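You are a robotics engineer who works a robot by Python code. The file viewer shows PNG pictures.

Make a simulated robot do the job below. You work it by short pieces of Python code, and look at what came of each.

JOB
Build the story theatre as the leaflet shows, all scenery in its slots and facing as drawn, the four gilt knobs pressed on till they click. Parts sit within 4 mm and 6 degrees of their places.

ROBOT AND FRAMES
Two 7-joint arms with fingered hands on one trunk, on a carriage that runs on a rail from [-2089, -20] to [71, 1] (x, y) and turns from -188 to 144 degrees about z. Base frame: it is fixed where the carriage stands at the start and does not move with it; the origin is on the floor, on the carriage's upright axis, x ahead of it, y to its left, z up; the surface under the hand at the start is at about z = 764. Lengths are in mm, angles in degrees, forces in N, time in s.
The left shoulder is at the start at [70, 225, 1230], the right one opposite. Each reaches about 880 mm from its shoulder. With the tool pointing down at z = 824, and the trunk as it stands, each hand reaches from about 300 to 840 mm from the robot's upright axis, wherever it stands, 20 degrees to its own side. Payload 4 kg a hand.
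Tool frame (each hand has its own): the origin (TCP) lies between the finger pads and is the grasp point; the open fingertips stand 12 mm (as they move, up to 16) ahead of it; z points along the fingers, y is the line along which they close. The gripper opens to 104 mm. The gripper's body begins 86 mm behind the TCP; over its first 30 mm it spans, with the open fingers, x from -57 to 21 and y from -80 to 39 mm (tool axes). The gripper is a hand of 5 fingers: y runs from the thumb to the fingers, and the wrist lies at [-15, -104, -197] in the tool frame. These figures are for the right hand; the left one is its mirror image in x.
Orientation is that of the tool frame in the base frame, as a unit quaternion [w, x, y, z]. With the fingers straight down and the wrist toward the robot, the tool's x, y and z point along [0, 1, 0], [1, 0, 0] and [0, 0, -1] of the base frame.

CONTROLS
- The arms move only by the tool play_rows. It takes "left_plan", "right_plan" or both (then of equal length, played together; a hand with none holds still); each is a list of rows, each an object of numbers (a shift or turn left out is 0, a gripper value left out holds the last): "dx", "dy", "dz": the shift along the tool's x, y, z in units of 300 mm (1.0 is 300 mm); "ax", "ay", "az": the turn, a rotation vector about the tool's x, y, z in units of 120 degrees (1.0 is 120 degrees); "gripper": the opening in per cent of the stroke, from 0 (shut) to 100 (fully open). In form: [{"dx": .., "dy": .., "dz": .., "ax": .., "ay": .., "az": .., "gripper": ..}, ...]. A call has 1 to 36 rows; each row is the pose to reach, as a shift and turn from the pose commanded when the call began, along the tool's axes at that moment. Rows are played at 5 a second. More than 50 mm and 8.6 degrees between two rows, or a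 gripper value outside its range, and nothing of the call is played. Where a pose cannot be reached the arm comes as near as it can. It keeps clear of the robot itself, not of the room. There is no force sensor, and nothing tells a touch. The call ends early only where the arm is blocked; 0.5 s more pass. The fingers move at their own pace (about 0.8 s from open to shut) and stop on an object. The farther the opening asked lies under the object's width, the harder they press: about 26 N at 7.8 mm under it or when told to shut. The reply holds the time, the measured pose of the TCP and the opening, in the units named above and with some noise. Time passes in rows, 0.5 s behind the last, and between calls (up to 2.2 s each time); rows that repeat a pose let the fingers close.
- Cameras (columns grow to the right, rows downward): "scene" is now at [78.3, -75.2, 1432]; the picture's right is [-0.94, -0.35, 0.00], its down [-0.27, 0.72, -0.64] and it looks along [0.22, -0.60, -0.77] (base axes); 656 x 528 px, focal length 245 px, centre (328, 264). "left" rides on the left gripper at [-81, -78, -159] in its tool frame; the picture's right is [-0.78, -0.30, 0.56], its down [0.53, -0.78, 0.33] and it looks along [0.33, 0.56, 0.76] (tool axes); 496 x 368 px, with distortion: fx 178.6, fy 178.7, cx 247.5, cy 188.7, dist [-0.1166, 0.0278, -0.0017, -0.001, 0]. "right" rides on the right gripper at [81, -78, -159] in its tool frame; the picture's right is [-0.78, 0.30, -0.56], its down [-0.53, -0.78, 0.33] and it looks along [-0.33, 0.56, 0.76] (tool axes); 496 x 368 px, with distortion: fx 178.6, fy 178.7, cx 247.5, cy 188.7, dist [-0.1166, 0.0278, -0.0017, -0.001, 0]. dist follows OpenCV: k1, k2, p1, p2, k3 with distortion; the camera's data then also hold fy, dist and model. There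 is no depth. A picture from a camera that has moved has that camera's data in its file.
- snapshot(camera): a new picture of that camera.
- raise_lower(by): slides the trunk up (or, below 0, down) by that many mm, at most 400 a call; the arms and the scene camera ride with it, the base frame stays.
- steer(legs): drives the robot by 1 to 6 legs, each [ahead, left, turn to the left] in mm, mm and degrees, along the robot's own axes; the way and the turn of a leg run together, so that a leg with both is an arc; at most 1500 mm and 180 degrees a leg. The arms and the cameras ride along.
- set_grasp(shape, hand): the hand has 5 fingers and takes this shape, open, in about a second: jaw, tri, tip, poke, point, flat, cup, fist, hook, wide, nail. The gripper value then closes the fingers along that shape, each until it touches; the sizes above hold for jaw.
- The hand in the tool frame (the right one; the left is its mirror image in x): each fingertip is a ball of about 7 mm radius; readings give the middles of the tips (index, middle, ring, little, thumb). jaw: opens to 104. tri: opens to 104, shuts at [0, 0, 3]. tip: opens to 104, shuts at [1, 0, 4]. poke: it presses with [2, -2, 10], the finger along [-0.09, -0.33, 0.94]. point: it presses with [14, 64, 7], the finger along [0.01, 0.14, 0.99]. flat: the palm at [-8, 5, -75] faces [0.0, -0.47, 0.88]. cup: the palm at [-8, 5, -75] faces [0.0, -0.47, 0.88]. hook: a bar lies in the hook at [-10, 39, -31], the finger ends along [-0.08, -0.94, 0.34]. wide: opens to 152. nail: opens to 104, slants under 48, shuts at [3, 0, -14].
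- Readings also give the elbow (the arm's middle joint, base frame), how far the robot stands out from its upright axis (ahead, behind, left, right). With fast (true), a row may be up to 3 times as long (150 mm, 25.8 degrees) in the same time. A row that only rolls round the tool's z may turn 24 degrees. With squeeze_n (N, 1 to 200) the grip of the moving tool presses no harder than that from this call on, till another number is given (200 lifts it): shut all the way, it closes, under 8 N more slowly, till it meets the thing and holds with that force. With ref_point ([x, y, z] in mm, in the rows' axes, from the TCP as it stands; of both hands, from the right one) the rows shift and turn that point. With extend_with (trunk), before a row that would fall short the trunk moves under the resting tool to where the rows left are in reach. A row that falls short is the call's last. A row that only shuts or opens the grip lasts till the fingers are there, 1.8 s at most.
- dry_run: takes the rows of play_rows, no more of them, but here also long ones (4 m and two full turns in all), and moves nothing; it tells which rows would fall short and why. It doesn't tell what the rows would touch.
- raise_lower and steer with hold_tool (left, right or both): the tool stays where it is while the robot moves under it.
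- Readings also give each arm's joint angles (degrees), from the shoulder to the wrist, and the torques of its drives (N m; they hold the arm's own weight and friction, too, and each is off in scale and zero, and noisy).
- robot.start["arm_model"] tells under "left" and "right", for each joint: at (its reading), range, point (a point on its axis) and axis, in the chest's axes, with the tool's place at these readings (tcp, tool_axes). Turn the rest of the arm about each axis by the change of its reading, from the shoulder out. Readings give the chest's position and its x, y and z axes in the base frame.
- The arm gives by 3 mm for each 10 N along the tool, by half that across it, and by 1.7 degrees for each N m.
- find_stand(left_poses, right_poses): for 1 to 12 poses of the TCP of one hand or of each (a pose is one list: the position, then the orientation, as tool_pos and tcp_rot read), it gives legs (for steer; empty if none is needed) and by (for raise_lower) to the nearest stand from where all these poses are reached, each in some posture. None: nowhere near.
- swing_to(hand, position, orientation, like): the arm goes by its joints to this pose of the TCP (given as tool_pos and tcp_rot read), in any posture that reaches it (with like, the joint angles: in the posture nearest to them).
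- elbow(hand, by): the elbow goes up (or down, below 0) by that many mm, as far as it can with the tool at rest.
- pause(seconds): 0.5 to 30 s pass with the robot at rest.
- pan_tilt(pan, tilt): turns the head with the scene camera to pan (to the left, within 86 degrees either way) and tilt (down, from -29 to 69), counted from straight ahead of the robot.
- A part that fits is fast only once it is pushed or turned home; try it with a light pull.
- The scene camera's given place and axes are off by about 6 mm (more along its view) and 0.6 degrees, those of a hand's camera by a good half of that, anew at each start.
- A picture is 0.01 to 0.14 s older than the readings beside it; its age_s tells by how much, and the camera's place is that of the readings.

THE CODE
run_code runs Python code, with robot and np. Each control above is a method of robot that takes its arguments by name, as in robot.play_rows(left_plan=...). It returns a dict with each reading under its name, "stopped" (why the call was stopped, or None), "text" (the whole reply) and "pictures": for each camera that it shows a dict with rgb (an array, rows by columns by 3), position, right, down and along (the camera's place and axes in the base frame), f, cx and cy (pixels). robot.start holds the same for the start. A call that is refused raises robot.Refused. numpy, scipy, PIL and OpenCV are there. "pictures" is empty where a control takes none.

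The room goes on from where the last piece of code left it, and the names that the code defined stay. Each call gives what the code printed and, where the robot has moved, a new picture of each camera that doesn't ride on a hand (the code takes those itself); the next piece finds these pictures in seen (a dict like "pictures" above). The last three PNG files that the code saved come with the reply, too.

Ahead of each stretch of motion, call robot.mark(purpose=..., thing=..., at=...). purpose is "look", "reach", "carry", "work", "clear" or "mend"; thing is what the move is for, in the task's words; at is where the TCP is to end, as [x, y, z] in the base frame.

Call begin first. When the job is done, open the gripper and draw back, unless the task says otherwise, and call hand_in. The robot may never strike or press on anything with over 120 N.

Request:
begin()

```text
The code runs in /workdir/runs/start0.
time_s: 0.0
left_tool_pos: [640.7, -17.1, 1142.7]
left_tcp_rot: [0.0, 0.707, 0.707, 0.0]
left_opening: 103.7
left_shape: jaw
left_fingertips: [[-5.8, 58.5, 2.8], [11.0, 59.4, 4.2], [28.2, 60.2, 0.3], [43.3, 57.3, -18.5], [-0.6, -59.6, 2.3]]
left_joint angles: [74.1, 1.3, -45.4, 80.3, 27.3, -105.7, 46.5]
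left_joint torques: [16.18, -1.04, 3.53, 3.86, -0.75, 0.42, 0.01]
left_elbow: [400.9, 219.0, 1148.4]
right_tool_pos: [358.3, -419.0, 1054.8]
right_tcp_rot: [0.001, 0.707, 0.707, 0.0]
right_opening: 103.4
right_shape: jaw
right_fingertips: [[6.4, 58.5, 2.5], [-11.2, 58.5, 4.4], [-28.5, 58.8, -0.3], [-43.6, 56.9, -19.1], [-0.4, -59.3, 1.2]]
right_joint angles: [-18.5, 53.0, 48.3, 137.2, 67.2, -96.1, 16.5]
right_joint torques: [3.05, 13.1, 5.73, 1.85, -0.15, 0.66, 0.05]
right_elbow: [17.4, -504.5, 1042.6]
trunk travel left (down, up): [-725.0, 215.0]
robot x, y, heading: [1.3, 4.3, 0.0]
stands out: [717.0, 2310.0, 293.0, 579.0]
chest position: [0.7, -0.5, 1229.9]
chest axes: [[1.0, 0.0, 0.0], [0.0, 1.0, 0.0], [0.0, 0.0, 1.0]]
head pan, tilt: [-69.4, 50.4]
at 0 s; pictures: scene
```

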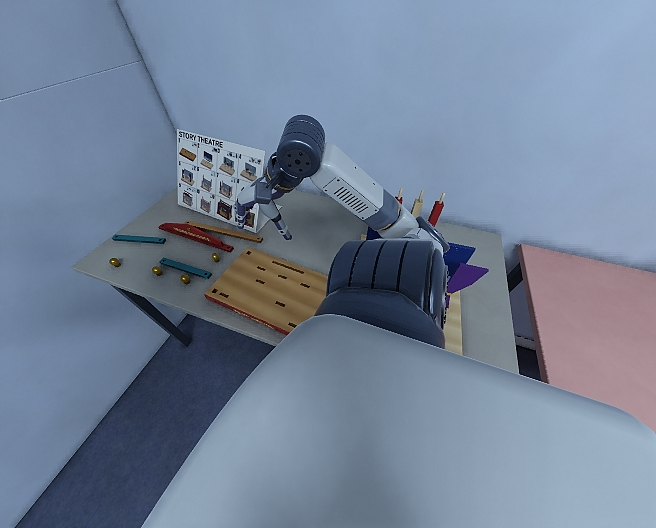

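```python
import numpy as np, cv2, json
from PIL import Image
print(robot.start.keys())
print(robot.start['text'])
print(json.dumps(robot.start['arm_model'],default=str))
def save(p,name,s=2,crop=None):
    im=Image.fromarray(p['rgb'])
    if crop: im=im.crop(crop)
    im=im.resize((int(im.width*s),int(im.height*s)),Image.LANCZOS); im.save(name)
P={}
for c in ['scene','left','right']:
    r=robot.snapshot(camera=c); P[c]=r['pictures'][c]
    print({k:v for k,v in P[c].items() if k!='rgb'})
save(P['scene'],'s.png',4,(60,100,360,360))
save(P['left'],'l.png');save(P['right'],'r.png')
```

```text
dict_keys(['stopped', 'text', 'time_s', 'left_tool_pos', 'left_tcp_rot', 'left_opening', 'left_shape', 'left_fingertips', 'left_joint angles', 'left_joint torques', 'left_elbow', 'right_tool_pos', 'right_tcp_rot', 'right_opening', 'right_shape', 'right_fingertips', 'right_joint angles', 'right_joint torques', 'right_elbow', 'trunk travel left (down, up)', 'robot x, y, heading', 'stands out', 'chest position', 'chest axes', 'head pan, tilt', 'pictures', 'arm_model'])
time_s: 0.0
left_tool_pos: [640.7, -17.1, 1142.7]
left_tcp_rot: [0.0, 0.707, 0.707, 0.0]
left_opening: 103.7
left_shape: jaw
left_fingertips: [[-5.8, 58.5, 2.8], [11.0, 59.4, 4.2], [28.2, 60.2, 0.3], [43.3, 57.3, -18.5], [-0.6, -59.6, 2.3]]
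left_joint angles: [74.1, 1.3, -45.4, 80.3, 27.3, -105.7, 46.5]
left_joint torques: [16.18, -1.04, 3.53, 3.86, -0.75, 0.42, 0.01]
left_elbow: [400.9, 219.0, 1148.4]
right_tool_pos: [358.3, -419.0, 1054.8]
right_tcp_rot: [0.001, 0.707, 0.707, 0.0]
right_opening: 103.4
right_shape: jaw
right_fingertips: [[6.4, 58.5, 2.5], [-11.2, 58.5, 4.4], [-28.5, 58.8, -0.3], [-43.6, 56.9, -19.1], [-0.4, -59.3, 1.2]]
right_joint angles: [-18.5, 53.0, 48.3, 137.2, 67.2, -96.1, 16.5]
right_joint torques: [3.05, 13.1, 5.73, 1.85, -0.15, 0.66, 0.05]
right_elbow: [17.4, -504.5, 1042.6]
trunk travel left (down, up): [-725.0, 215.0]
robot x, y, heading: [1.3, 4.3, 0.0]
stands out: [717.0, 2310.0, 293.0, 579.0]
chest position: [0.7, -0.5, 1229.9]
chest axes: [[1.0, 0.0, 0.0], [0.0, 1.0, 0.0], [0.0, 0.0, 1.0]]
head pan, tilt: [-69.4, 50.4]
{"left": {"at": [74.09, 1.3, -45.39, 80.33, 27.34, -105.72, 46.46], "range": [[-66.0, 170.0], [-23.0, 147.0], [-147.0, 147.0], [2.0, 144.0], [-164.0, 164.0], [-115.0, 115.0], [-172.0, 172.0]], "point": [[70.0, 155.0, 0.0], [70.0, 225.0, 0.0], [168.0, 227.3, -28.0], [401.0, 218.5, -79.8], [456.8, 149.9, -24.4], [536.6, -2.0, 109.5], [569.7, -2.0, 65.6]], "axis": [[0.0, -1.0, 0.0], [0.2742, 0.0, 0.9617], [-0.9614, -0.0227, 0.2741], [-0.1798, -0.7021, -0.689], [-0.3666, 0.6978, -0.6154], [-0.5789, -0.6889, -0.4362], [-0.6017, -0.0001, 0.7987]], "slides": [false, false, false, false, false, false, false], "tcp": [641.0, -16.9, -87.8], "tool_axes": [[-0.0001, 1.0, 0.0001], [1.0, 0.0001, -0.0001], [-0.0001, 0.0001, -1.0]]}, "right": {"at": [-18.54, 53.04, 48.28, 137.21, 67.16, -96.09, 16.45], "range": [[-66.0, 170.0], [-23.0, 147.0], [-147.0, 147.0], [2.0, 144.0], [-164.0, 164.0], [-115.0, 115.0], [-172.0, 172.0]], "point": [[70.0, -155.0, 0.0], [70.0, -225.0, 0.0],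 [50.5, -306.5, -58.2], [21.4, -505.6, -186.8], [102.3, -494.3, -121.9], [254.1, -433.0, 21.5], [287.2, -433.0, -22.5]], "axis": [[0.0, -1.0, 0.0], [-0.9481, 0.0, 0.318], [-0.1912, -0.799, -0.5701], [-0.5385, -0.4002, 0.7415], [0.6978, 0.2814, 0.6587], [0.2262, -0.9591, 0.1701], [0.6018, 0.0002, -0.7987]], "slides": [false, false, false, false, false, false, false], "tcp": [358.5, -418.0, -175.8], "tool_axes": [[0.0, 1.0, 0.0003], [1.0, 0.0, -0.0001], [-0.0001, 0.0003, -1.0]]}}
{'position': array([  78.3,  -75.2, 1432. ]), 'right': array([-0.9359, -0.3524,  0.    ]), 'down': array([-0.2716,  0.7212, -0.6372]), 'along': array([ 0.2245, -0.5963, -0.7707]), 'f': 244.8, 'cx': 328.0, 'cy': 264.0, 'age_s': 0.044}
{'position': array([ 560.9,  -98. , 1300.4]), 'right': array([-0.2969, -0.7769, -0.5552]), 'down': array([-0.7771,  0.5344, -0.3324]), 'along': array([ 0.5549,  0.3328, -0.7624]), 'f': 178.6, 'cx': 247.5, 'cy': 188.7, 'fy': 178.7, 'dist': array([-0.1166,  0.0278, -0.0017, -0.001 ,  0.    ]), 'model': 'radial', 'age_s': 0.039}
{'position': array([ 280.1, -336.3, 1213.7]), 'right': array([ 0.2958, -0.7765,  0.5564]), 'down': array([-0.7771, -0.5343, -0.3326]), 'along': array([ 0.5555, -0.334 , -0.7615]), 'f': 178.6, 'cx': 247.5, 'cy': 188.7, 'fy': 178.7, 'dist': array([-0.1166,  0.0278, -0.0017, -0.001 ,  0.    ]), 'model': 'radial', 'age_s': 0.043}
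at 0 s; pictures: s.png, l.png, r.png
```

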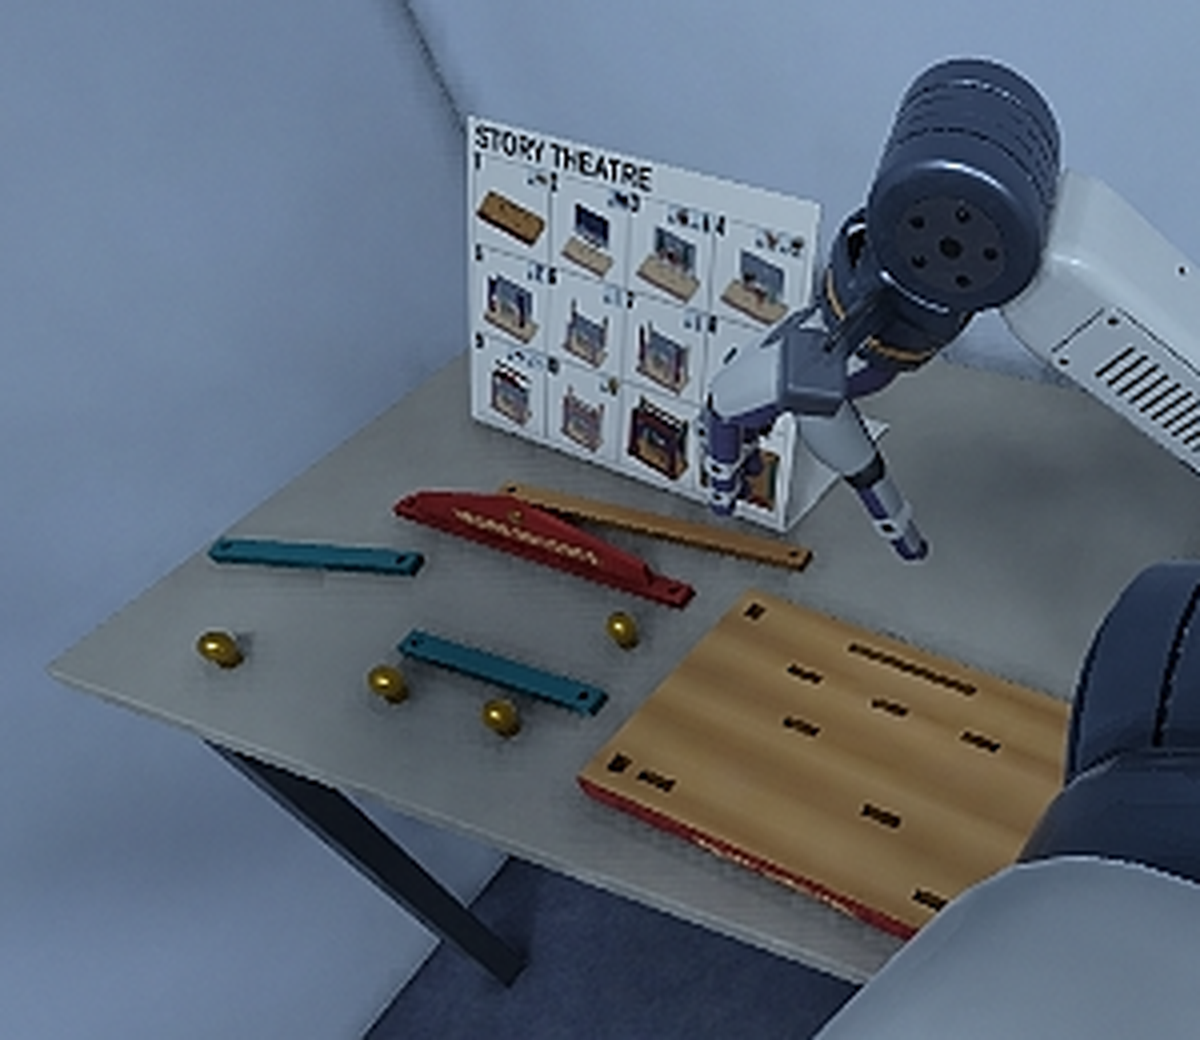

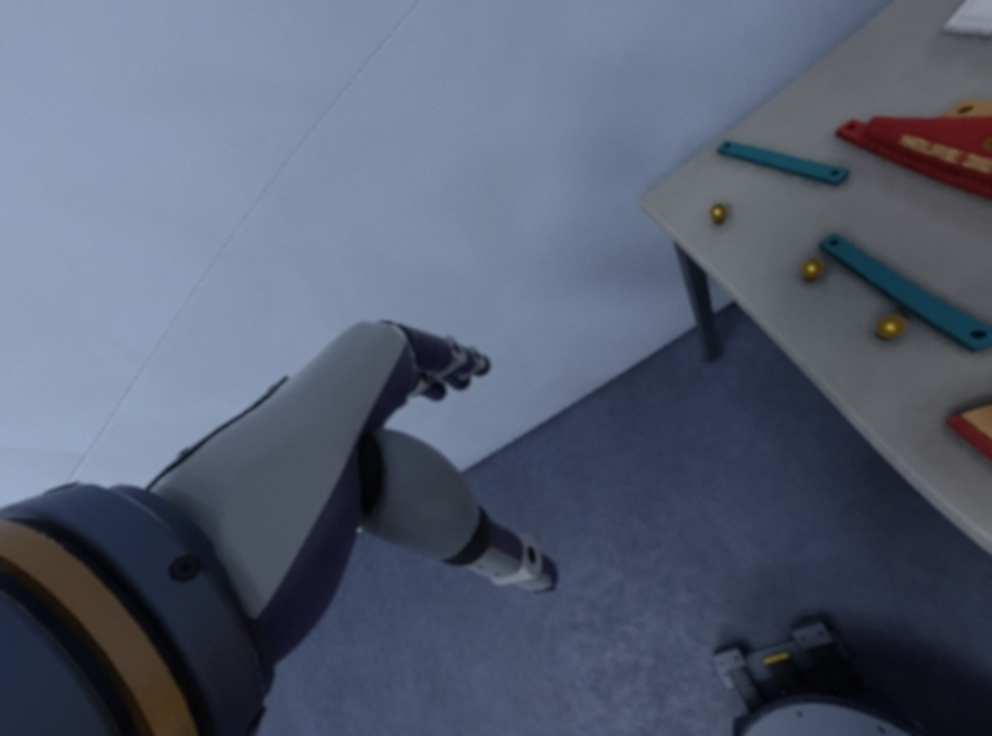

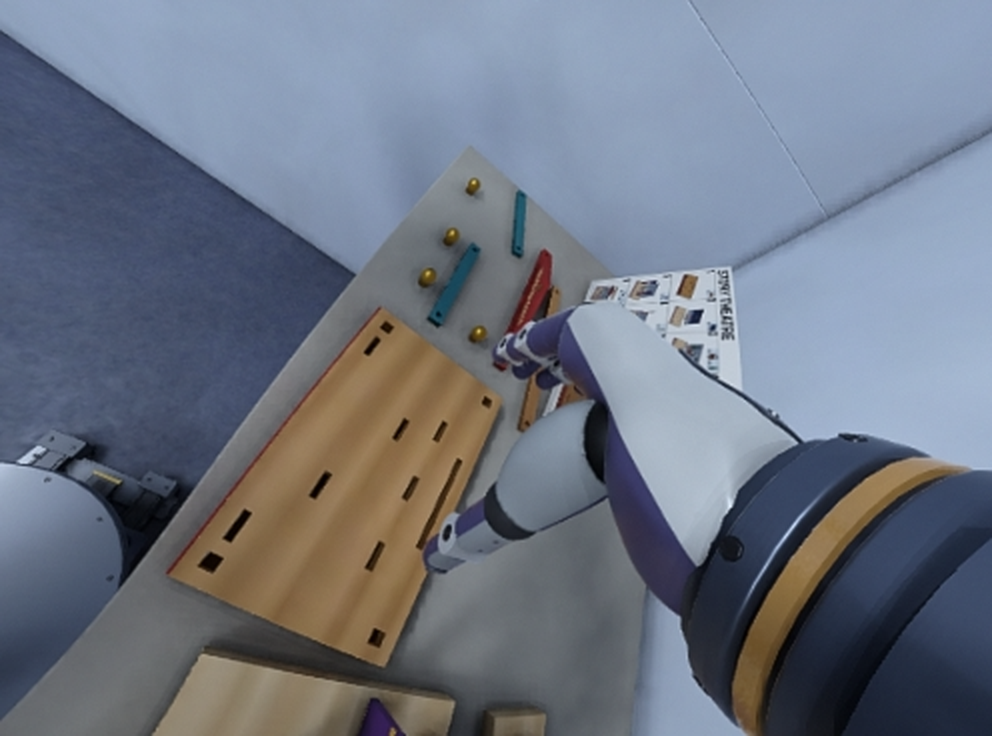

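```python
from scipy.spatial.transform import Rotation as Rot
np.set_printoptions(precision=1,suppress=True,linewidth=160)
def KD(p):
    K=np.array([[p['f'],0,p['cx']],[0,p.get('fy',p['f']),p['cy']],[0,0,1.]])
    D=np.array(p.get('dist',np.zeros(5)),float)
    return K,D
def CR(p):
    M=np.array([p['right'],p['down'],p['along']],float)
    u,s,vt=np.linalg.svd(M); return u@vt
def ray(p,uv):
    K,D=KD(p)
    n=cv2.undistortPointsIter(np.array([[uv]],float),K,D,None,None,(cv2.TERM_CRITERIA_COUNT|cv2.TERM_CRITERIA_EPS,100,1e-10))[0,0]
    d=CR(p).T@np.array([n[0],n[1],1.]); return np.array(p['position'],float),d/np.linalg.norm(d)
def onz(p,uv,z):
    o,d=ray(p,uv); return o+d*(z-o[2])/d[2]
def onplane(p,uv,pt,n):
    o,d=ray(p,uv); n=np.array(n,float); return o+d*((np.array(pt)-o)@n)/(d@n)
def proj(p,X):
    X=np.atleast_2d(np.array(X,float)); K,D=KD(p)
    c=(X-np.array(p['position']))@CR(p).T
    return cv2.projectPoints(c,np.zeros(3),np.zeros(3),K,D)[0][:,0]
def tri(obs):
    A=np.zeros((3,3));b=np.zeros(3);rs=[]
    for p,uv in obs:
        o,d=ray(p,uv);M=np.eye(3)-np.outer(d,d);A+=M;b+=M@o;rs.append((o,d))
    X=np.linalg.solve(A,b)
    return X,[round(float(np.linalg.norm(np.cross(X-o,d))),1) for o,d in rs]
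S0=P['scene'];R0=P['right'];L0=P['left']
print('corner',tri([(S0,(72.5,266.5)),(R0,(235,73)),(L0,(320,100))]))
print('leaf top L',tri([(S0,(177.3,129)),(R0,(366,133.5))]))
print('stage FL',tri([(S0,(205,295)),(R0,(191,154))]))
for uv in [(84,286),(193,333),(250,199),(102,325),(226,349)]: print(uv,onz(R0,uv,780))
for uv in [(501,232),(518,375),(460,355)]: print(uv,onz(S0,uv,764))
for uv in [(401,188),(421,190),(444,193),(489,270),(475,248)]:
    print(uv,[onz(S0,uv,z) for z in (900,1000,1100)])
save(S0,'s.png',5,(340,160,540,380))
```

```text
corner (array([1093.8, -269.5,  772.1]), [6.8, 2.0, 4.9])
leaf top L (array([ 987.2, -823. , 1032.4]), [4.2, 4.2])
stage FL (array([ 584. , -326.2,  780.3]), [0.2, 0.2])
(84, 286) [ 216.4 -298.2  780. ]
(193, 333) [ 199.9 -528.   780. ]
(250, 199) [ 569.  -547.1  780. ]
(102, 325) [ 171.8 -359.2  780. ]
(226, 349) [ 186.1 -619.8  780. ]
(501, 232) [-311.7 -988.3  764. ]
(518, 375) [-315.7 -417.4  764. ]
(460, 355) [-174.3 -418.8  764. ]
(401, 188) [array([ 105.9, -934.5,  900. ]), array([ 100.8, -773. , 1000. ]), array([  95.6, -611.5, 1100. ])]
(421, 190) [array([  33.3, -947.9,  900. ]), array([  41.8, -783.8, 1000. ]), array([  50.2, -619.8, 1100. ])]
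(444, 193) [array([ -49. , -958.3,  900. ]), array([ -25. , -792.3, 1000. ]), array([  -1.1, -626.3, 1100. ])]
(489, 270) [array([-190.7, -623.5,  900. ]), array([-140.2, -520.4, 1000. ]), array([ -89.6, -417.4, 1100. ])]
(475, 248) [array([-155. , -699.2,  900. ]), array([-111.1, -581.9, 1000. ]), array([ -67.3, -464.6, 1100. ])]
at 0 s; pictures: s.png
```

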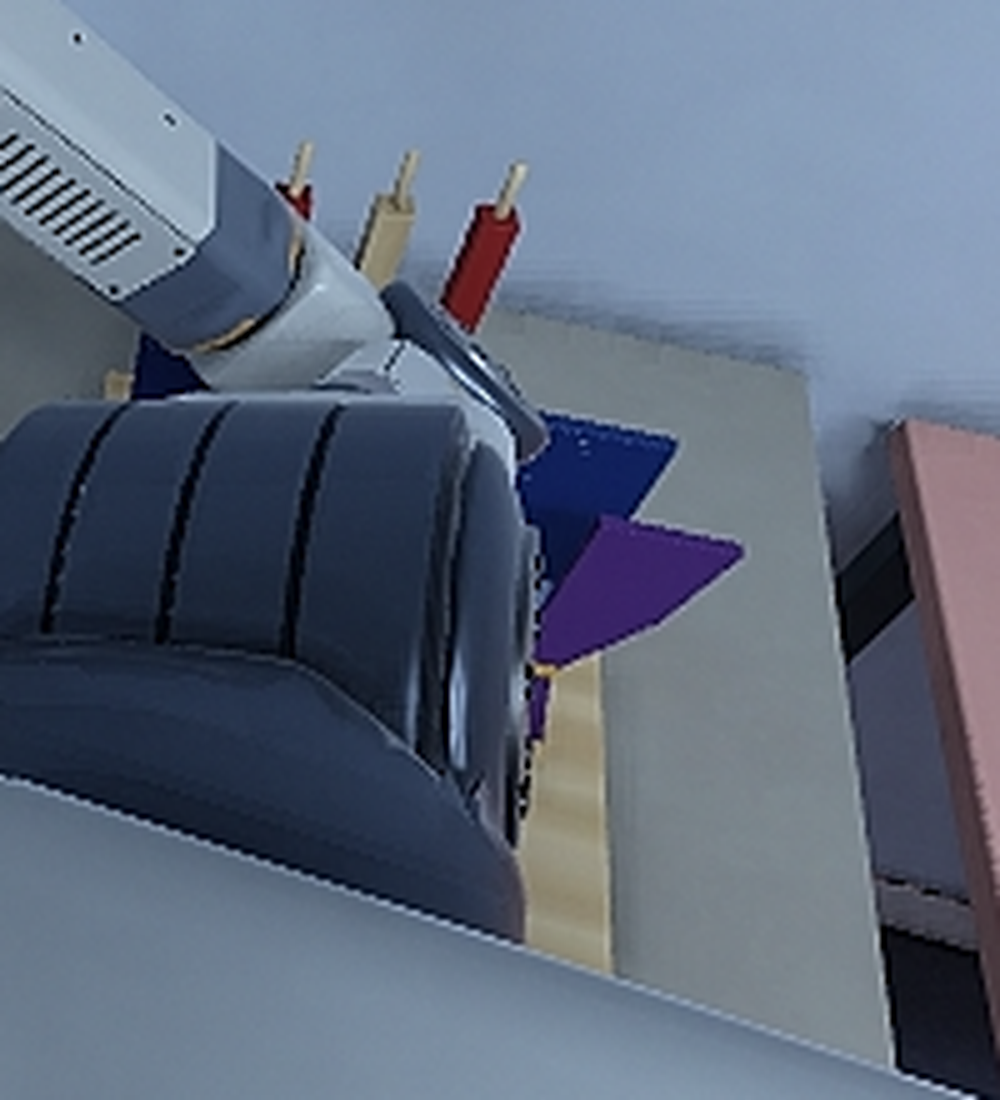

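```python
robot.mark(purpose="reach",thing="stand facing the theatre parts",at=[50,-640,1240])
r=robot.raise_lower(by=100); print(r['stopped'])
r=robot.steer(legs=[[66,0,0],[0,0,-85]]); print(r['stopped'])
r=robot.pan_tilt(pan=25,tilt=48); print(r['text'])
```

```text
None
None
time_s: 8.4
left_tool_pos: [110.6, -638.7, 1242.3]
left_tcp_rot: [0.0, 0.999, 0.049, 0.0]
left_opening: 103.6
left_shape: jaw
left_fingertips: [[-5.8, 58.5, 2.8], [11.0, 59.4, 4.2], [28.2, 60.2, 0.3], [43.3, 57.3, -18.5], [-0.6, -59.6, 2.3]]
left_joint angles: [74.0, 1.3, -45.3, 80.4, 27.3, -105.7, 46.4]
left_joint torques: [15.96, -1.31, 3.5, 3.86, -0.79, 0.42, -0.01]
left_elbow: [320.0, -377.5, 1249.8]
right_tool_pos: [-314.9, -395.9, 1153.0]
right_tcp_rot: [0.001, 0.999, 0.049, 0.0]
right_opening: 103.6
right_shape: jaw
right_fingertips: [[6.4, 58.5, 2.5], [-11.2, 58.5, 4.4], [-28.5, 58.8, -0.3], [-43.6, 56.9, -19.1], [-0.4, -59.3, 1.2]]
right_joint angles: [-18.5, 53.0, 48.3, 137.2, 67.1, -96.1, 16.4]
right_joint torques: [2.73, 13.17, 5.68, 1.72, -0.15, 0.61, 0.07]
right_elbow: [-437.8, -70.4, 1141.5]
trunk travel left (down, up): [-825.0, 115.0]
robot x, y, heading: [65.0, 0.8, -84.4]
stands out: [717.0, 334.0, 293.0, 2377.0]
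chest position: [65.1, 1.4, 1329.8]
chest axes: [[0.0972, -0.9953, 0.0], [0.9953, 0.0972, 0.0], [0.0, 0.0, 1.0]]
head pan, tilt: [25.0, 48.1]
at 8 s; pictures: scene
```

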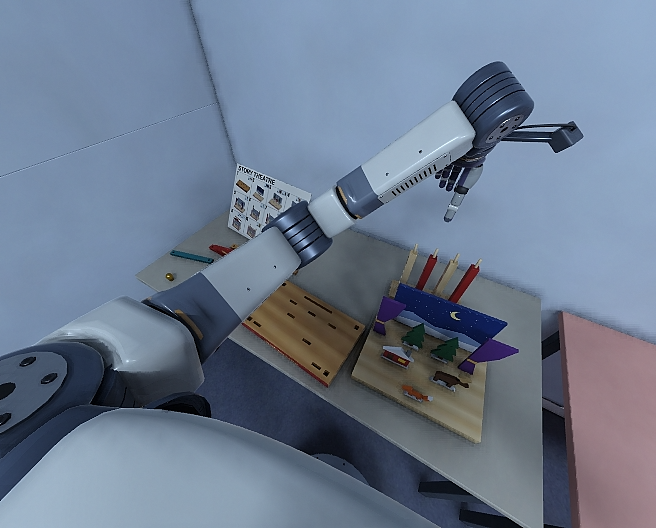

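```python
def snap(c,n=1):
    ps=[robot.snapshot(camera=c)['pictures'][c] for i in range(n)]
    p=dict(ps[-1])
    if n>1:
        p['rgb']=np.clip(np.mean([q['rgb'].astype(float) for q in ps],0)+.5,0,255).astype(np.uint8)
        for k in ['position','right','down','along']: p[k]=np.mean([q[k] for q in ps],0)
    return p
S1=snap('scene',4);L1=snap('left',4);R1=snap('right',4)
save(S1,'s.png',6,(340,230,540,450));save(L1,'l.png',2.5);save(R1,'r.png',2.5)
for p in (S1,L1,R1): print(p['position'],p['along']*100)
```

```text
[ 112.6 -120.1 1535.4] [ 34.  -57.5 -74.4]
[  20.6 -569.2 1400.1] [ 38.6 -52.2 -76. ]
[-241.9 -310.8 1313.7] [-27.8 -58.6 -76.1]
at 8 s; pictures: s.png, l.png, r.png
```

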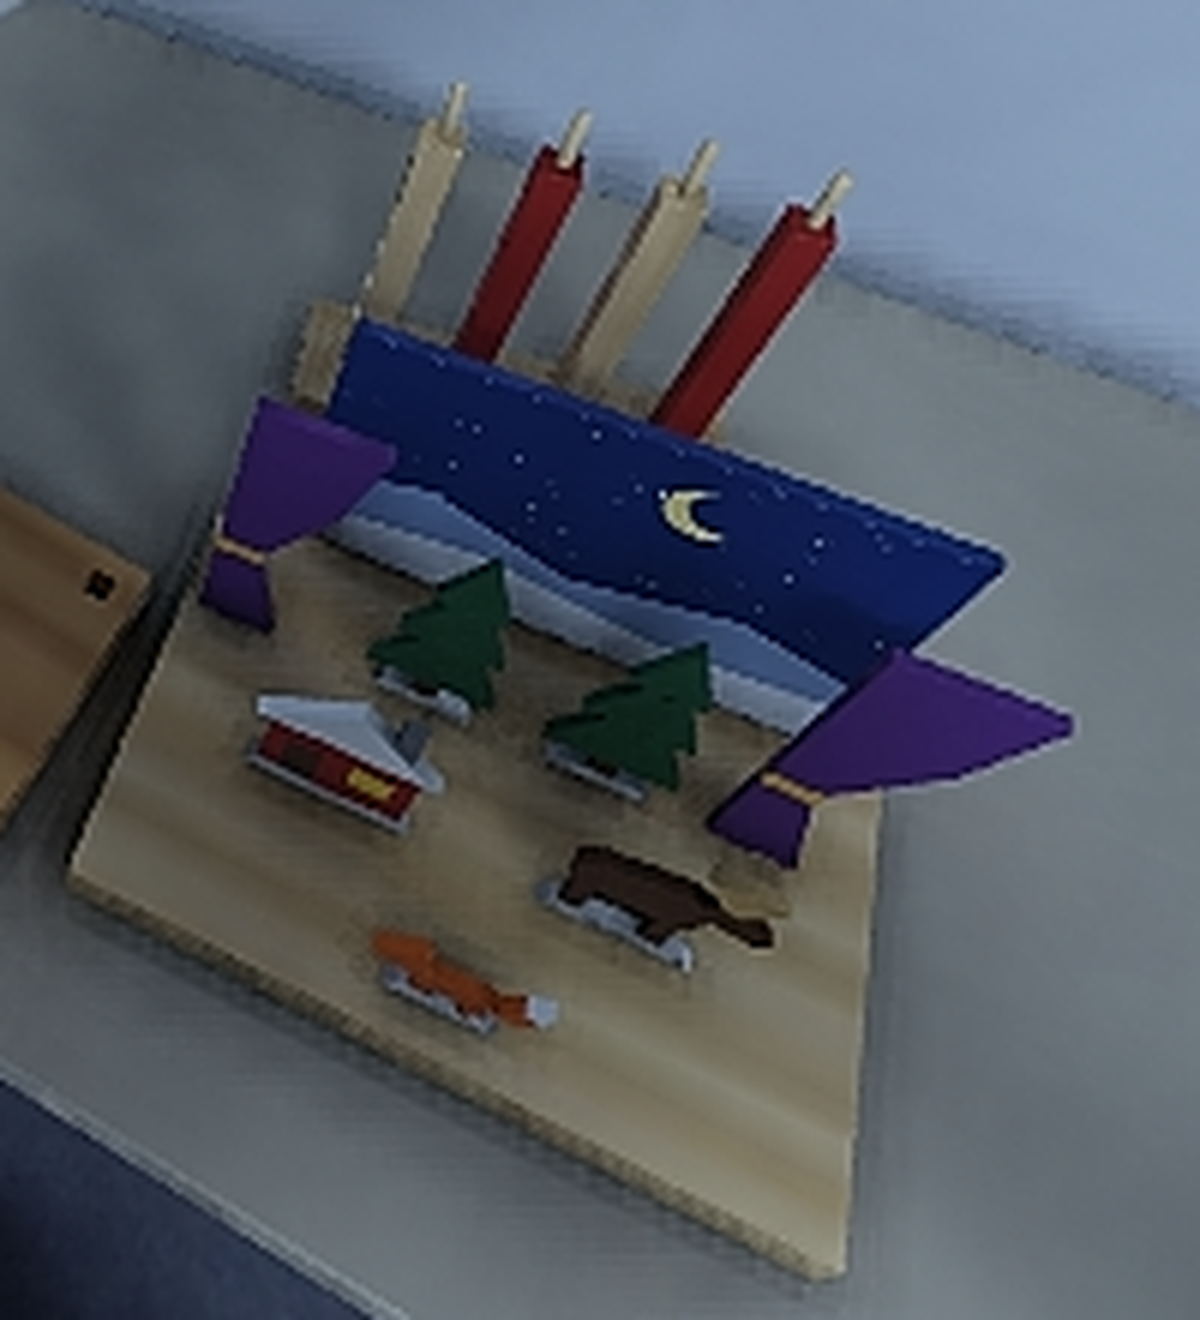

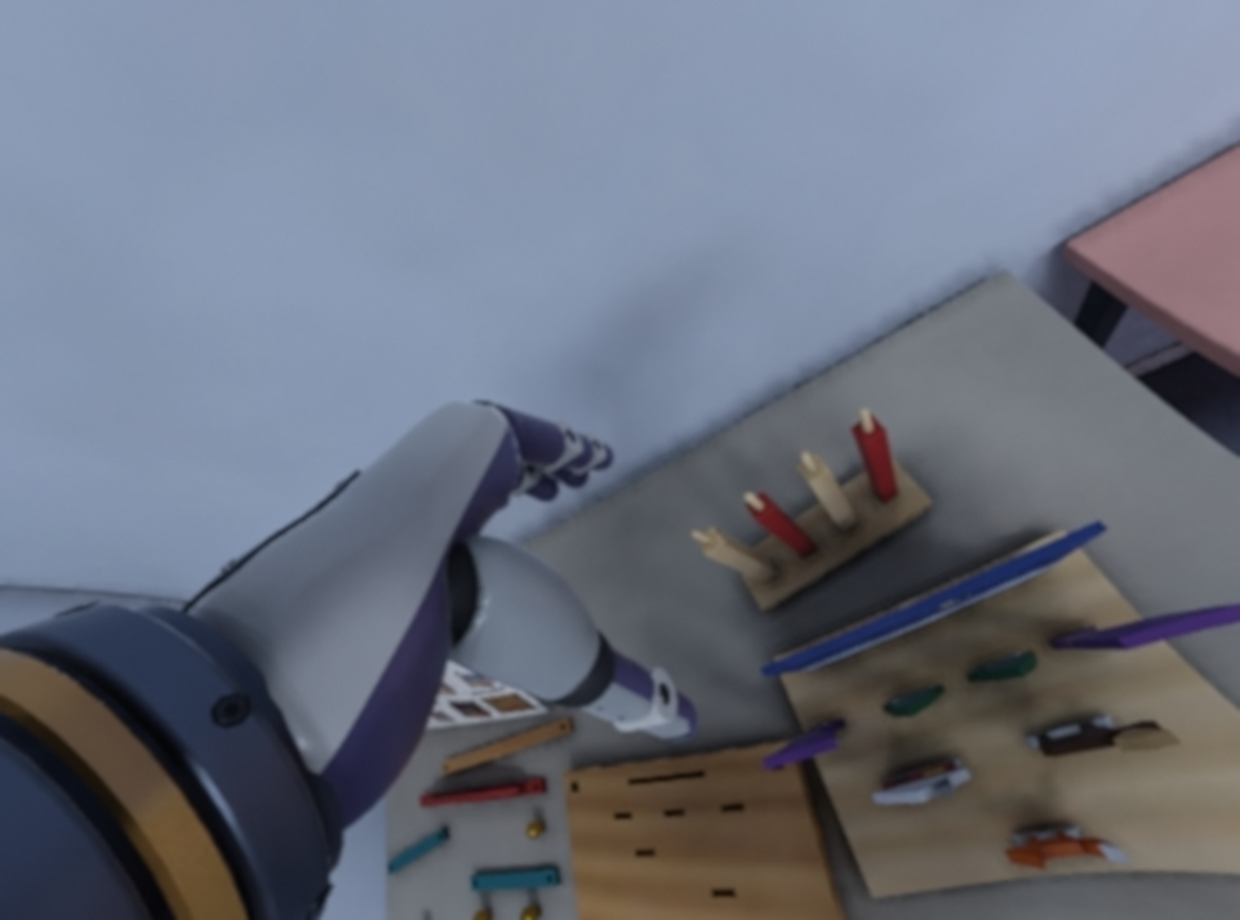

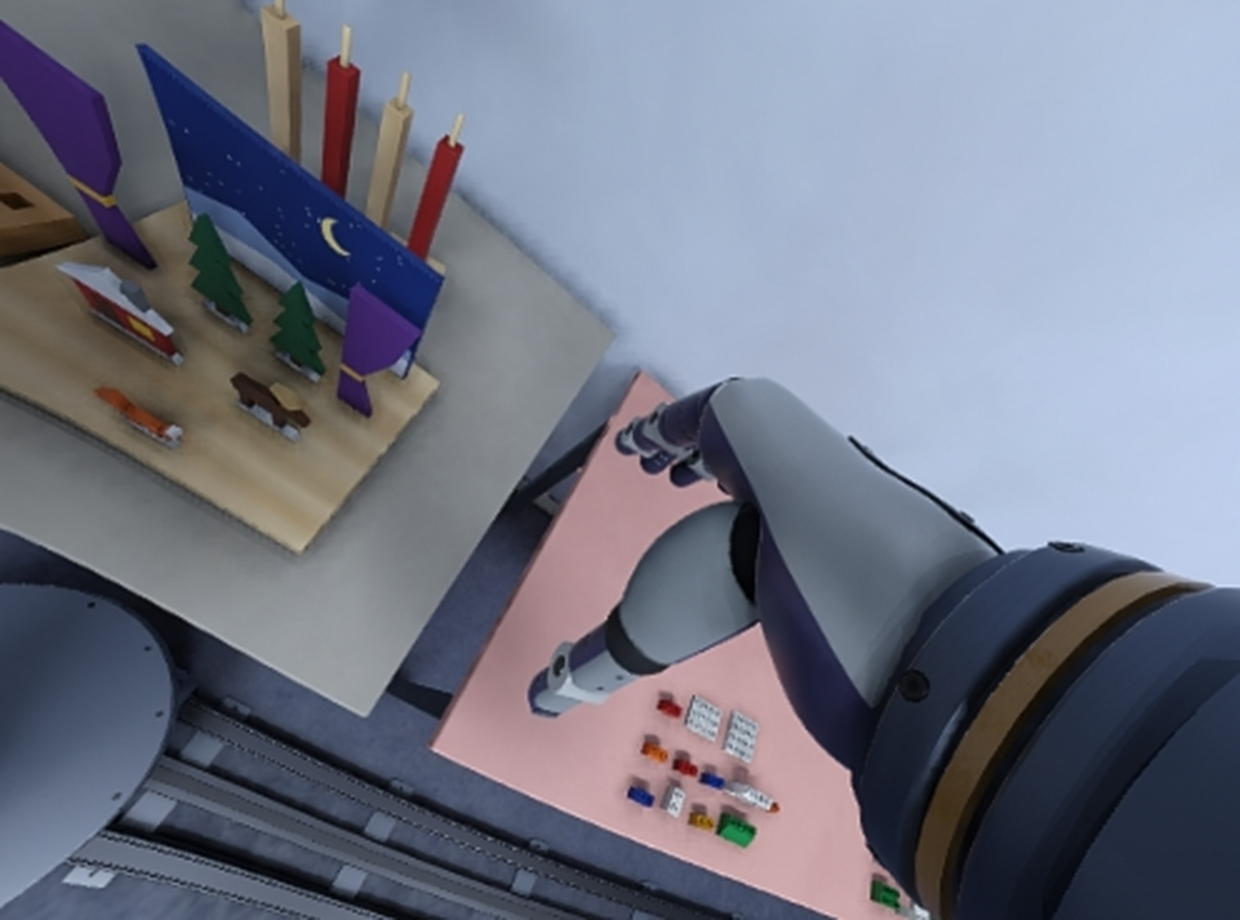

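```python
save(S1,'s.png',8,(215,150,335,260))
save(S0,'s0.png',8,(165,120,295,245))
def grid(p,name,crop,s=8,step=10,pts=None,lines=None,gain=1.0):
    x0,y0,x1,y1=crop
    M=np.array([[s,0,-x0*s+(s-1)/2],[0,s,-y0*s+(s-1)/2]],float)
    im=cv2.warpAffine(p['rgb'],M,(int((x1-x0)*s),int((y1-y0)*s)),flags=cv2.INTER_CUBIC)
    if gain!=1: im=np.clip(im.astype(float)*gain,0,255).astype(np.uint8)
    f=lambda u:(int(round((u[0]-x0)*s+(s-1)/2)),int(round((u[1]-y0)*s+(s-1)/2)))
    if step:
        for x in range(-(-x0//step)*step,x1,step):
            X=f((x,0))[0]; cv2.line(im,(X,0),(X,8),(255,255,0),1); cv2.putText(im,str(x),(X-12,20),0,0.4,(255,255,0),1)
            for y in range(-(-y0//step)*step,y1,step): cv2.circle(im,f((x,y)),1,(255,255,0),-1)
        for y in range(-(-y0//step)*step,y1,step):
            Y=f((0,y))[1]; cv2.line(im,(0,Y),(8,Y),(255,255,0),1); cv2.putText(im,str(y),(10,Y+4),0,0.4,(255,255,0),1)
    if pts is not None:
        for u in proj(p,pts): cv2.drawMarker(im,f(u),(0,255,0),cv2.MARKER_CROSS,9,1)
    if lines is not None:
        for L in lines:
            L=np.array(L,float); Q=np.concatenate([np.linspace(L[i],L[i+1],8) for i in range(len(L)-1)])
            cv2.polylines(im,[np.array([f(u) for u in proj(p,Q)],np.int32)],False,(0,255,0),1,cv2.LINE_AA)
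    Image.fromarray(im).save(name)
print('TL',tri([(S0,(177.3,129)),(R0,(366,133.5)),(S1,(237,163))]))
print('BL',onz(S0,(178,204),764),onz(S1,(228,226),764),'BR',onz(S0,(256,232),764))
print('TR',tri([(S0,(265,150)),(S1,(311,192))]))
```

```text
TL (array([ 990.4, -823.3, 1031.5]), [2.8, 5.7, 3.3])
BL [1018.  -680.9  764. ] [1017.3 -682.6  764. ] BR [ 598.5 -645.6  764. ]
TR (array([ 594.2, -807.2, 1019.4]), [0.8, 0.8])
at 8 s; pictures: s.png, s0.png
```

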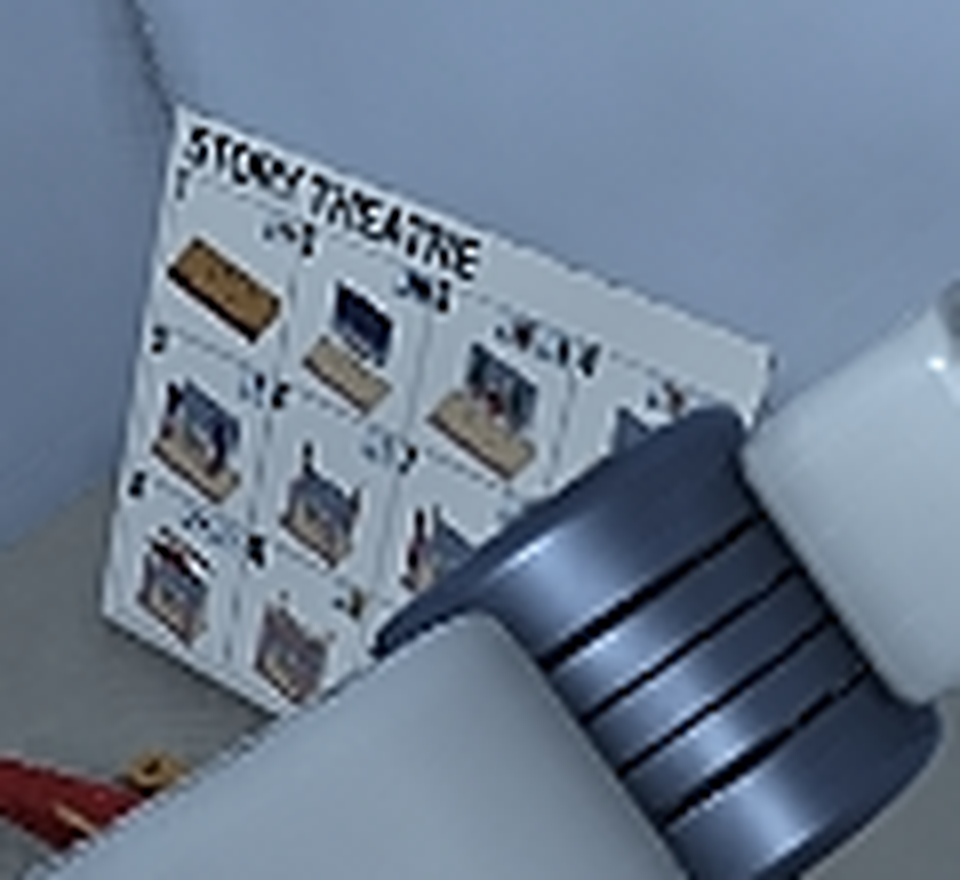

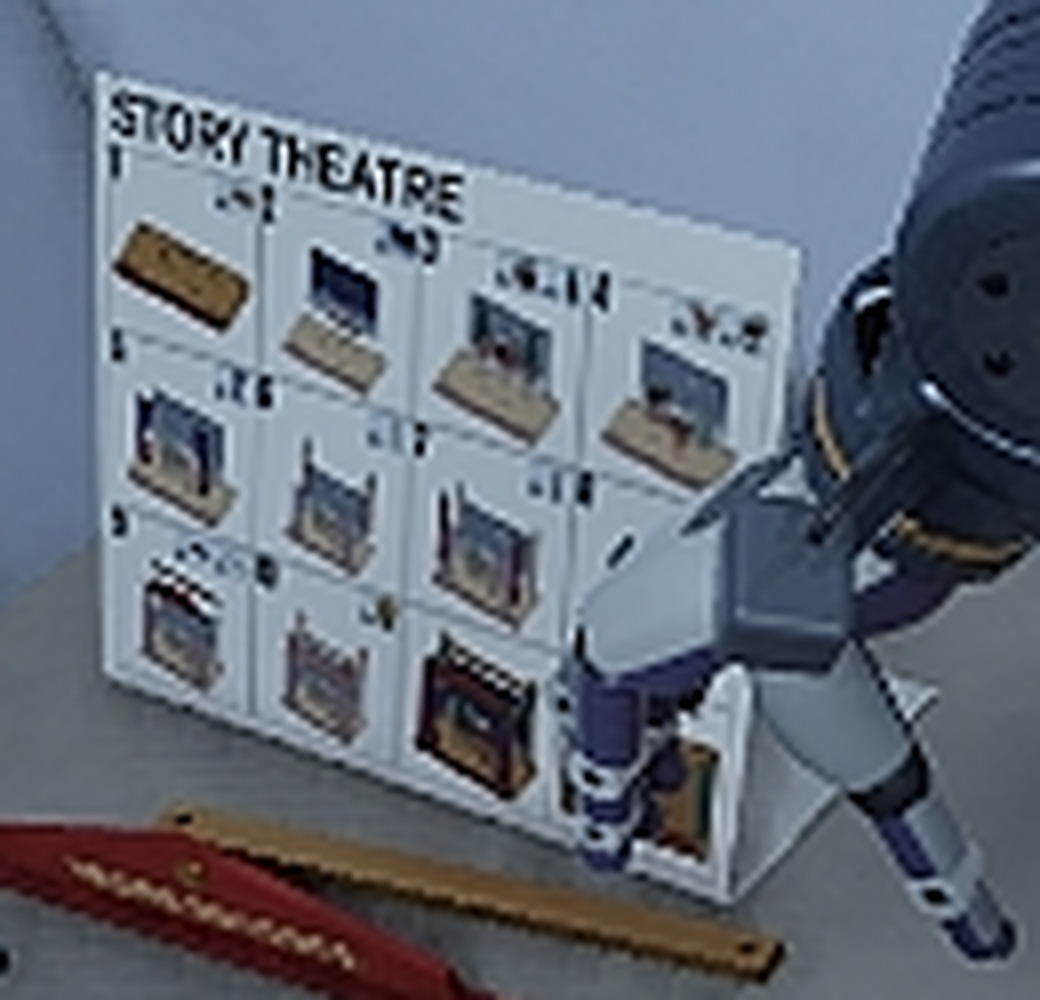

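```python
from scipy.optimize import least_squares
AM=robot.start['arm_model']
def q2R(q): return Rot.from_quat([q[1],q[2],q[3],q[0]]).as_matrix()
def R2q(R):
    x,y,z,w=Rot.from_matrix(R).as_quat(); return [float(w),float(x),float(y),float(z)]
def rv(v): return Rot.from_rotvec(np.radians(np.array(v,float))).as_matrix()
def Rz(a): return rv([0,0,a])
def fk(h,q,full=False):
    m=AM[h];R=np.eye(3);t=np.zeros(3);pts=[];axs=[]
    for i in range(7):
        a=np.array(m['axis'][i]);a=a/np.linalg.norm(a);p=np.array(m['point'][i])
        pts.append(R@p+t);axs.append(R@a)
        th=np.radians(q[i]-m['at'][i]);Kx=np.array([[0,-a[2],a[1]],[a[2],0,-a[0]],[-a[1],a[0],0]])
        Ri=np.eye(3)+np.sin(th)*Kx+(1-np.cos(th))*Kx@Kx
        t=R@(p-Ri@p)+t;R=R@Ri
    T=R@np.array(m['tcp'])+t;RT=R@np.array(m['tool_axes']).T
    return (T,RT,np.array(pts),np.array(axs)) if full else (T,RT)
def chest(r): return np.array(r['chest position']),np.array(r['chest axes']).T
def ik(h,pos,R,ch,q0,it=60,margin=3):
    c,C=ch;p=C.T@(np.array(pos)-c);Rt=C.T@R;q=np.array(q0,float);rg=np.array(AM[h]['range'])
    lo=rg[:,0]+margin;hi=rg[:,1]-margin
    for k in range(it):
        T,RT,pts,axs=fk(h,q,True)
        e=np.r_[p-T,200*Rot.from_matrix(Rt@RT.T).as_rotvec()]
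        if np.linalg.norm(e)<0.3: break
        J=np.vstack([np.cross(axs,T-pts).T,200*axs.T])
        for _ in range(2):
            dq=J.T@np.linalg.solve(J@J.T+100*np.eye(6),e)
            blk=((q<=lo+1e-6)&(dq<0))|((q>=hi-1e-6)&(dq>0))
            if not blk.any(): break
            J=J.copy();J[:,blk]=0
        dq=np.degrees(dq);dq*=min(1,20/max(1e-9,np.abs(dq).max()));q=np.clip(q+dq,lo,hi)
    return q,float(np.linalg.norm(e))
ST=r; CH=chest(r)
print(fk('left',r['left_joint angles'])[0]@CH[1].T+CH[0],r['left_tool_pos'])
CAM={'left':(np.array([-81,-78,-159.]),np.array([[-0.78,-0.30,0.56],[0.53,-0.78,0.33],[0.33,0.56,0.76]]))}
Rl=q2R(robot.start['left_tcp_rot']);Rr=q2R(robot.start['right_tcp_rot'])
CAM['left']=(np.array([-81,-78,-159.]),CR(L0)@Rl);CAM['right']=(np.array([81,-78,-159.]),CR(R0)@Rr)
def vcam(h,pos,R):
    p={k:v for k,v in (L0 if h=='left' else R0).items() if k!='rgb'}
    p['position']=np.array(pos)+R@CAM[h][0];M=CAM[h][1]@R.T;p['right'],p['down'],p['along']=M;return p
BL=np.array([1018,-681,764.]);BR=np.array([598,-646,764.]);TLf=np.array([1005,-825,1025.])
lu=(BR-BL)/np.linalg.norm(BR-BL);lv=TLf-BL;lv-=lu*(lv@lu);lv/=np.linalg.norm(lv);ln=np.cross(lu,lv);print(ln*100)
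mask=np.zeros((368,496),np.uint8);cv2.fillPoly(mask,[np.array([(0,240),(75,235),(143,182),(185,154),(204,154),(253,176),(250,195),(230,205),(222,226),(286,276),(284,300),(260,302),(180,268),(140,330),(138,368),(0,368)])],1)
pan={3:(260,215),4:(365,215),11:(260,45),12:(365,45),8:(365,130),9:(55,45),10:(155,45),5:(55,130)}
HP=np.array([[-6,59,3],[11,59,4],[28,60,0],[43,57,-19],[0,-60,2],[0,70,-40],[50,65,-50],[-81,-78,-159],[15,-104,-197]])
rng=np.random.default_rng(0);res=[]
RD=np.array([[1,0,0],[0,-1,0],[0,0,-1.]])
for i in range(40000):
    R=rv([rng.uniform(-80,20),rng.uniform(-60,60),0])@Rz(rng.uniform(-10,130))@RD
    cp=np.array([rng.uniform(600,850),rng.uniform(-660,-480),rng.uniform(900,1100)]);pos=cp-R@CAM['left'][0]
    H=HP@R.T+pos
    if H[:,2].min()<860 or ((H-BL)@ln).min()<50: continue
    p=vcam('left',pos,R);sc=[]
    for k in (3,4,11,12,8):
        a,b=pan[k];Q=np.array([BL+lu*(a+da)+lv*(b+db) for da,db in((-35,-30),(35,-30),(35,30),(-35,30))])
        c=(Q-cp)@CR(p).T
        if (c[:,2]<0.45*np.linalg.norm(c,axis=1)).any(): sc=[0];break
        U=proj(p,Q)
        if (U<2).any() or (U[:,0]>493).any() or (U[:,1]>365).any() or mask[U[:,1].astype(int),U[:,0].astype(int)].any(): sc=[0];break
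        sc.append(np.sqrt(cv2.contourArea(U.astype(np.float32))/4200))
    if min(sc)>0: res.append((min(sc),sc,pos,R))
res.sort(key=lambda a:-a[0]);n=0
for s,sc,pos,R in res[:60]:
    q,e=ik('left',pos,R,CH,r['left_joint angles'])
    if e<1: print(round(s,2),np.round(sc,2)*100,pos,R[:,2]*100,R[:,1]*100,q);n+=1
    if n==1 and e<1: best=(pos,R,q)
    if n>8: break
```

```text
[ 110.6 -638.1 1241.8] [110.6, -638.7, 1242.3]
[ 7.3 87.2 48.5]
0.65 [ 67. 112.  65. 109. 112.] [ 770.4 -635.8  899.7] [ 26.6 -49.6 -82.6] [ 39.2 -72.8  56.3] [ 41.6  37.9 -24.5  23.2  -7.5   6.2  54.2]
0.63 [ 63.  90.  65. 102.  94.] [ 768.3 -652.3  958.3] [  7.3 -69.8 -71.2] [ 42.8 -62.3  65.5] [ 47.1  42.7 -44.3  19.1  13.1  22.1  63.7]
0.63 [ 65. 100.  63. 100. 100.] [ 778.7 -616.5  925.6] [ 15.9 -62.3 -76.6] [ 51.3 -61.1  60.3] [ 32.5  42.2 -17.2  34.7  -6.8   6.7  66. ]
0.63 [63. 85. 64. 91. 88.] [ 790.1 -634.6  957.8] [ 30.5 -42.9 -85. ] [ -2.  -89.6  44.4] [  69.8   46.8 -130.    21.4   59.2   23.3   50.4]
0.62 [ 62.  90.  65. 100.  95.] [ 779.9 -634.9  950.9] [ 42.7 -39.  -81.6] [ -1.9 -90.6  42.3] [ 58.6  53.  -84.8  35.9  50.6   4.9  18. ]
0.61 [ 66. 100.  61. 100.  99.] [ 784.2 -631.4  964.1] [ 22.3 -50.9 -83.1] [ 38.  -73.9  55.5] [ 43.6  51.9 -48.   39.5  28.8  -0.6  43.9]
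0.6 [60. 85. 60. 95. 88.] [ 789.  -603.5  983.9] [ 10.9 -70.6 -70. ] [ 51.7 -56.1  64.6] [ 26.5  49.9 -17.6  46.3   2.5   6.5  68.6]
0.6 [60. 84. 66. 99. 93.] [ 768.6 -634.7  925.5] [ 26.9 -55.2 -78.9] [ 12.2 -79.3  59.6] [ 45.3  45.4 -51.4  24.7  13.7  17.5  45.8]
0.6 [ 63. 101.  60. 102. 101.] [ 753.9 -652.   947.9] [ 23.7 -59.8 -76.6] [ 48.  -61.3  62.8] [ 34.   37.6 -11.6  40.1 -20.7  -2.2  68.1]
at 8 s; pictures: none, as the robot has not moved
```

```python
from scipy.spatial.transform import Slerp
import time
def state(n=3):
    rs=[robot.snapshot(camera='scene') for i in range(n)]
    return rs
rs=state(4)
print([k for k in rs[0]])
for x in rs: print(x.get('left_tool_pos'),x.get('left_tcp_rot'),x.get('chest position'))
def pose(r,h): return np.array(r[h+'_tool_pos'],float),q2R(r[h+'_tcp_rot'])
CMD={h:pose(ST,h) for h in ('left','right')}
GR={'left':100.,'right':100.}
def ang(Ra,Rb): return np.degrees(np.linalg.norm(Rot.from_matrix(Ra.T@Rb).as_rotvec()))
def path(h,wps,start=None,g0=None):
    # wps: (pos,R|None,grip|None,step mm) ; returns list of (pos,R,grip)
    p0,R0_=CMD[h] if start is None else start; g=GR[h] if g0 is None else g0; out=[]
    for w in wps:
        w=list(w)+[None]*(4-len(w));p1=p0 if w[0] is None else np.array(w[0],float);R1_=R0_ if w[1] is None else w[1];g1=g if w[2] is None else w[2];st=w[3] or 42
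        n=max(1,int(np.ceil(np.linalg.norm(p1-p0)/st-1e-6)),int(np.ceil(ang(R0_,R1_)/8.0)))
        v=Rot.from_matrix(R0_.T@R1_).as_rotvec()
        for i in range(1,n+1):
            t=i/n;out.append((p0+(p1-p0)*t,R0_@Rot.from_rotvec(v*t).as_matrix(),g1))
        p0,R0_,g=p1,R1_,g1
    return out
def rows(base,pl):
    p0,R0_=base;o=[];prev=np.zeros(3)
    for p,R,g in pl:
        d=R0_.T@(p-p0)/300;a=np.degrees(Rot.from_matrix(R0_.T@R).as_rotvec())/120
        o.append(dict(dx=float(d[0]),dy=float(d[1]),dz=float(d[2]),ax=float(a[0]),ay=float(a[1]),az=float(a[2]),gripper=float(g)))
    return o
def dry(h,pl):
    if len(pl)>36: pl=[pl[int(round(i))] for i in np.linspace(0,len(pl)-1,36)]
    return robot.dry_run(**{h+'_plan':rows(CMD[h],pl)})['text']
LOG=[]
def play(h,pl,quiet=False,**kw):
    global ST,CH
    for i in range(0,len(pl),36):
        c=pl[i:i+36]
        r=robot.play_rows(**{h+'_plan':rows(CMD[h],c)},**kw);ST=r;CH=chest(r);LOG.append(r['text'])
        GR[h]=c[-1][2]
        if r['stopped']:
            print('STOPPED',r['stopped']);CMD[h]=pose(r,h);break
        CMD[h]=(c[-1][0],c[-1][1])
    if not quiet: show(h)
    return r
def show(h):
    p,R=pose(ST,h);print(h,'t',ST['time_s'],'pos',p,'err',p-CMD[h][0],'rot err',np.round(np.degrees(Rot.from_matrix(R@CMD[h][1].T).as_rotvec()),2).tolist(),'open',ST[h+'_opening'],'q',ST[h+'_joint angles'],'tq',ST[h+'_joint torques'],'elb',ST[h+'_elbow'],'chestz',ST['chest position'][2])
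pos,R,q=best
pl=path('left',[((420,-520,1150),Slerp([0,1],Rot.from_matrix([CMD['left'][1],R]))(0.6).as_matrix()),((700,-570,1000),R),(pos,R,None,25)])
print(len(pl));print(dry('left',pl))
```

```text
['stopped', 'text', 'taken', 'pictures']
None None None
None None None
None None None
None None None
23
every row is in reach
left fingertips at the last pose, as now bent (base frame): [[789.0, -683.0, 930.0], [805.0, -676.0, 930.0], [819.0, -667.0, 934.0], [826.0, -649.0, 948.0], [749.0, -595.0, 865.0]]
at 8 s; pictures: scene
```

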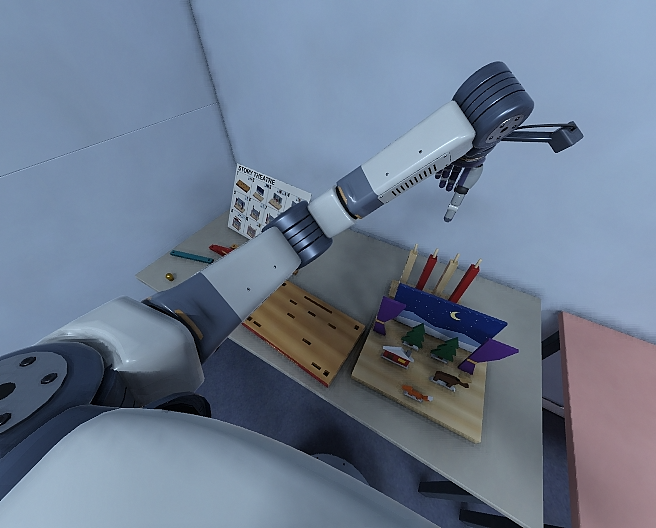

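```python
robot.mark(purpose="look",thing="leaflet",at=[float(x) for x in pos])
play('left',pl[:9]);L2=snap('left',3);S2=snap('scene',3)
play('left',pl[9:]);L3=snap('left',12)
save(L2,'l2.png',2.5);save(L3,'l3.png',2.5)
def rect(p,o,u,v,w,h,s):
    a,b=np.meshgrid(np.arange(0,w,1/s),np.arange(h,0,-1/s))
    X=o+a[...,None]*u+b[...,None]*v;U=proj(p,X.reshape(-1,3)).reshape(a.shape+(2,)).astype(np.float32)
    return cv2.remap(p['rgb'],U[...,0],U[...,1],cv2.INTER_CUBIC)
Image.fromarray(rect(L3,BL-10*lu-10*lv,lu,lv,440,320,3.2)).save('leaf.png')
```

```text
left t 10.8 pos [ 419.6 -521.1 1150.4] err [-0.4 -1.1  0.4] rot err [0.21, 0.1, -0.01] open 103.6 q [43.9, 62.1, -43.1, 128.5, 23.5, -82.8, 64.7] tq [9.32, 4.12, 4.75, 2.07, -1.32, 0.25, 0.0] elb [603.0, -144.0, 1216.1] chestz 1330.5
left t 14.6 pos [ 771.5 -635.7  899.3] err [ 1.1  0.1 -0.4] rot err [-0.26, -0.04, -0.18] open 103.6 q [40.9, 35.4, -10.7, 22.6, -39.4, 7.9, 73.0] tq [13.18, 6.3, 1.39, 5.97, 0.09, 0.27, -0.02] elb [510.1, -225.4, 1132.5] chestz 1329.1
at 15 s; pictures: scene, l2.png, l3.png, leaf.png
```

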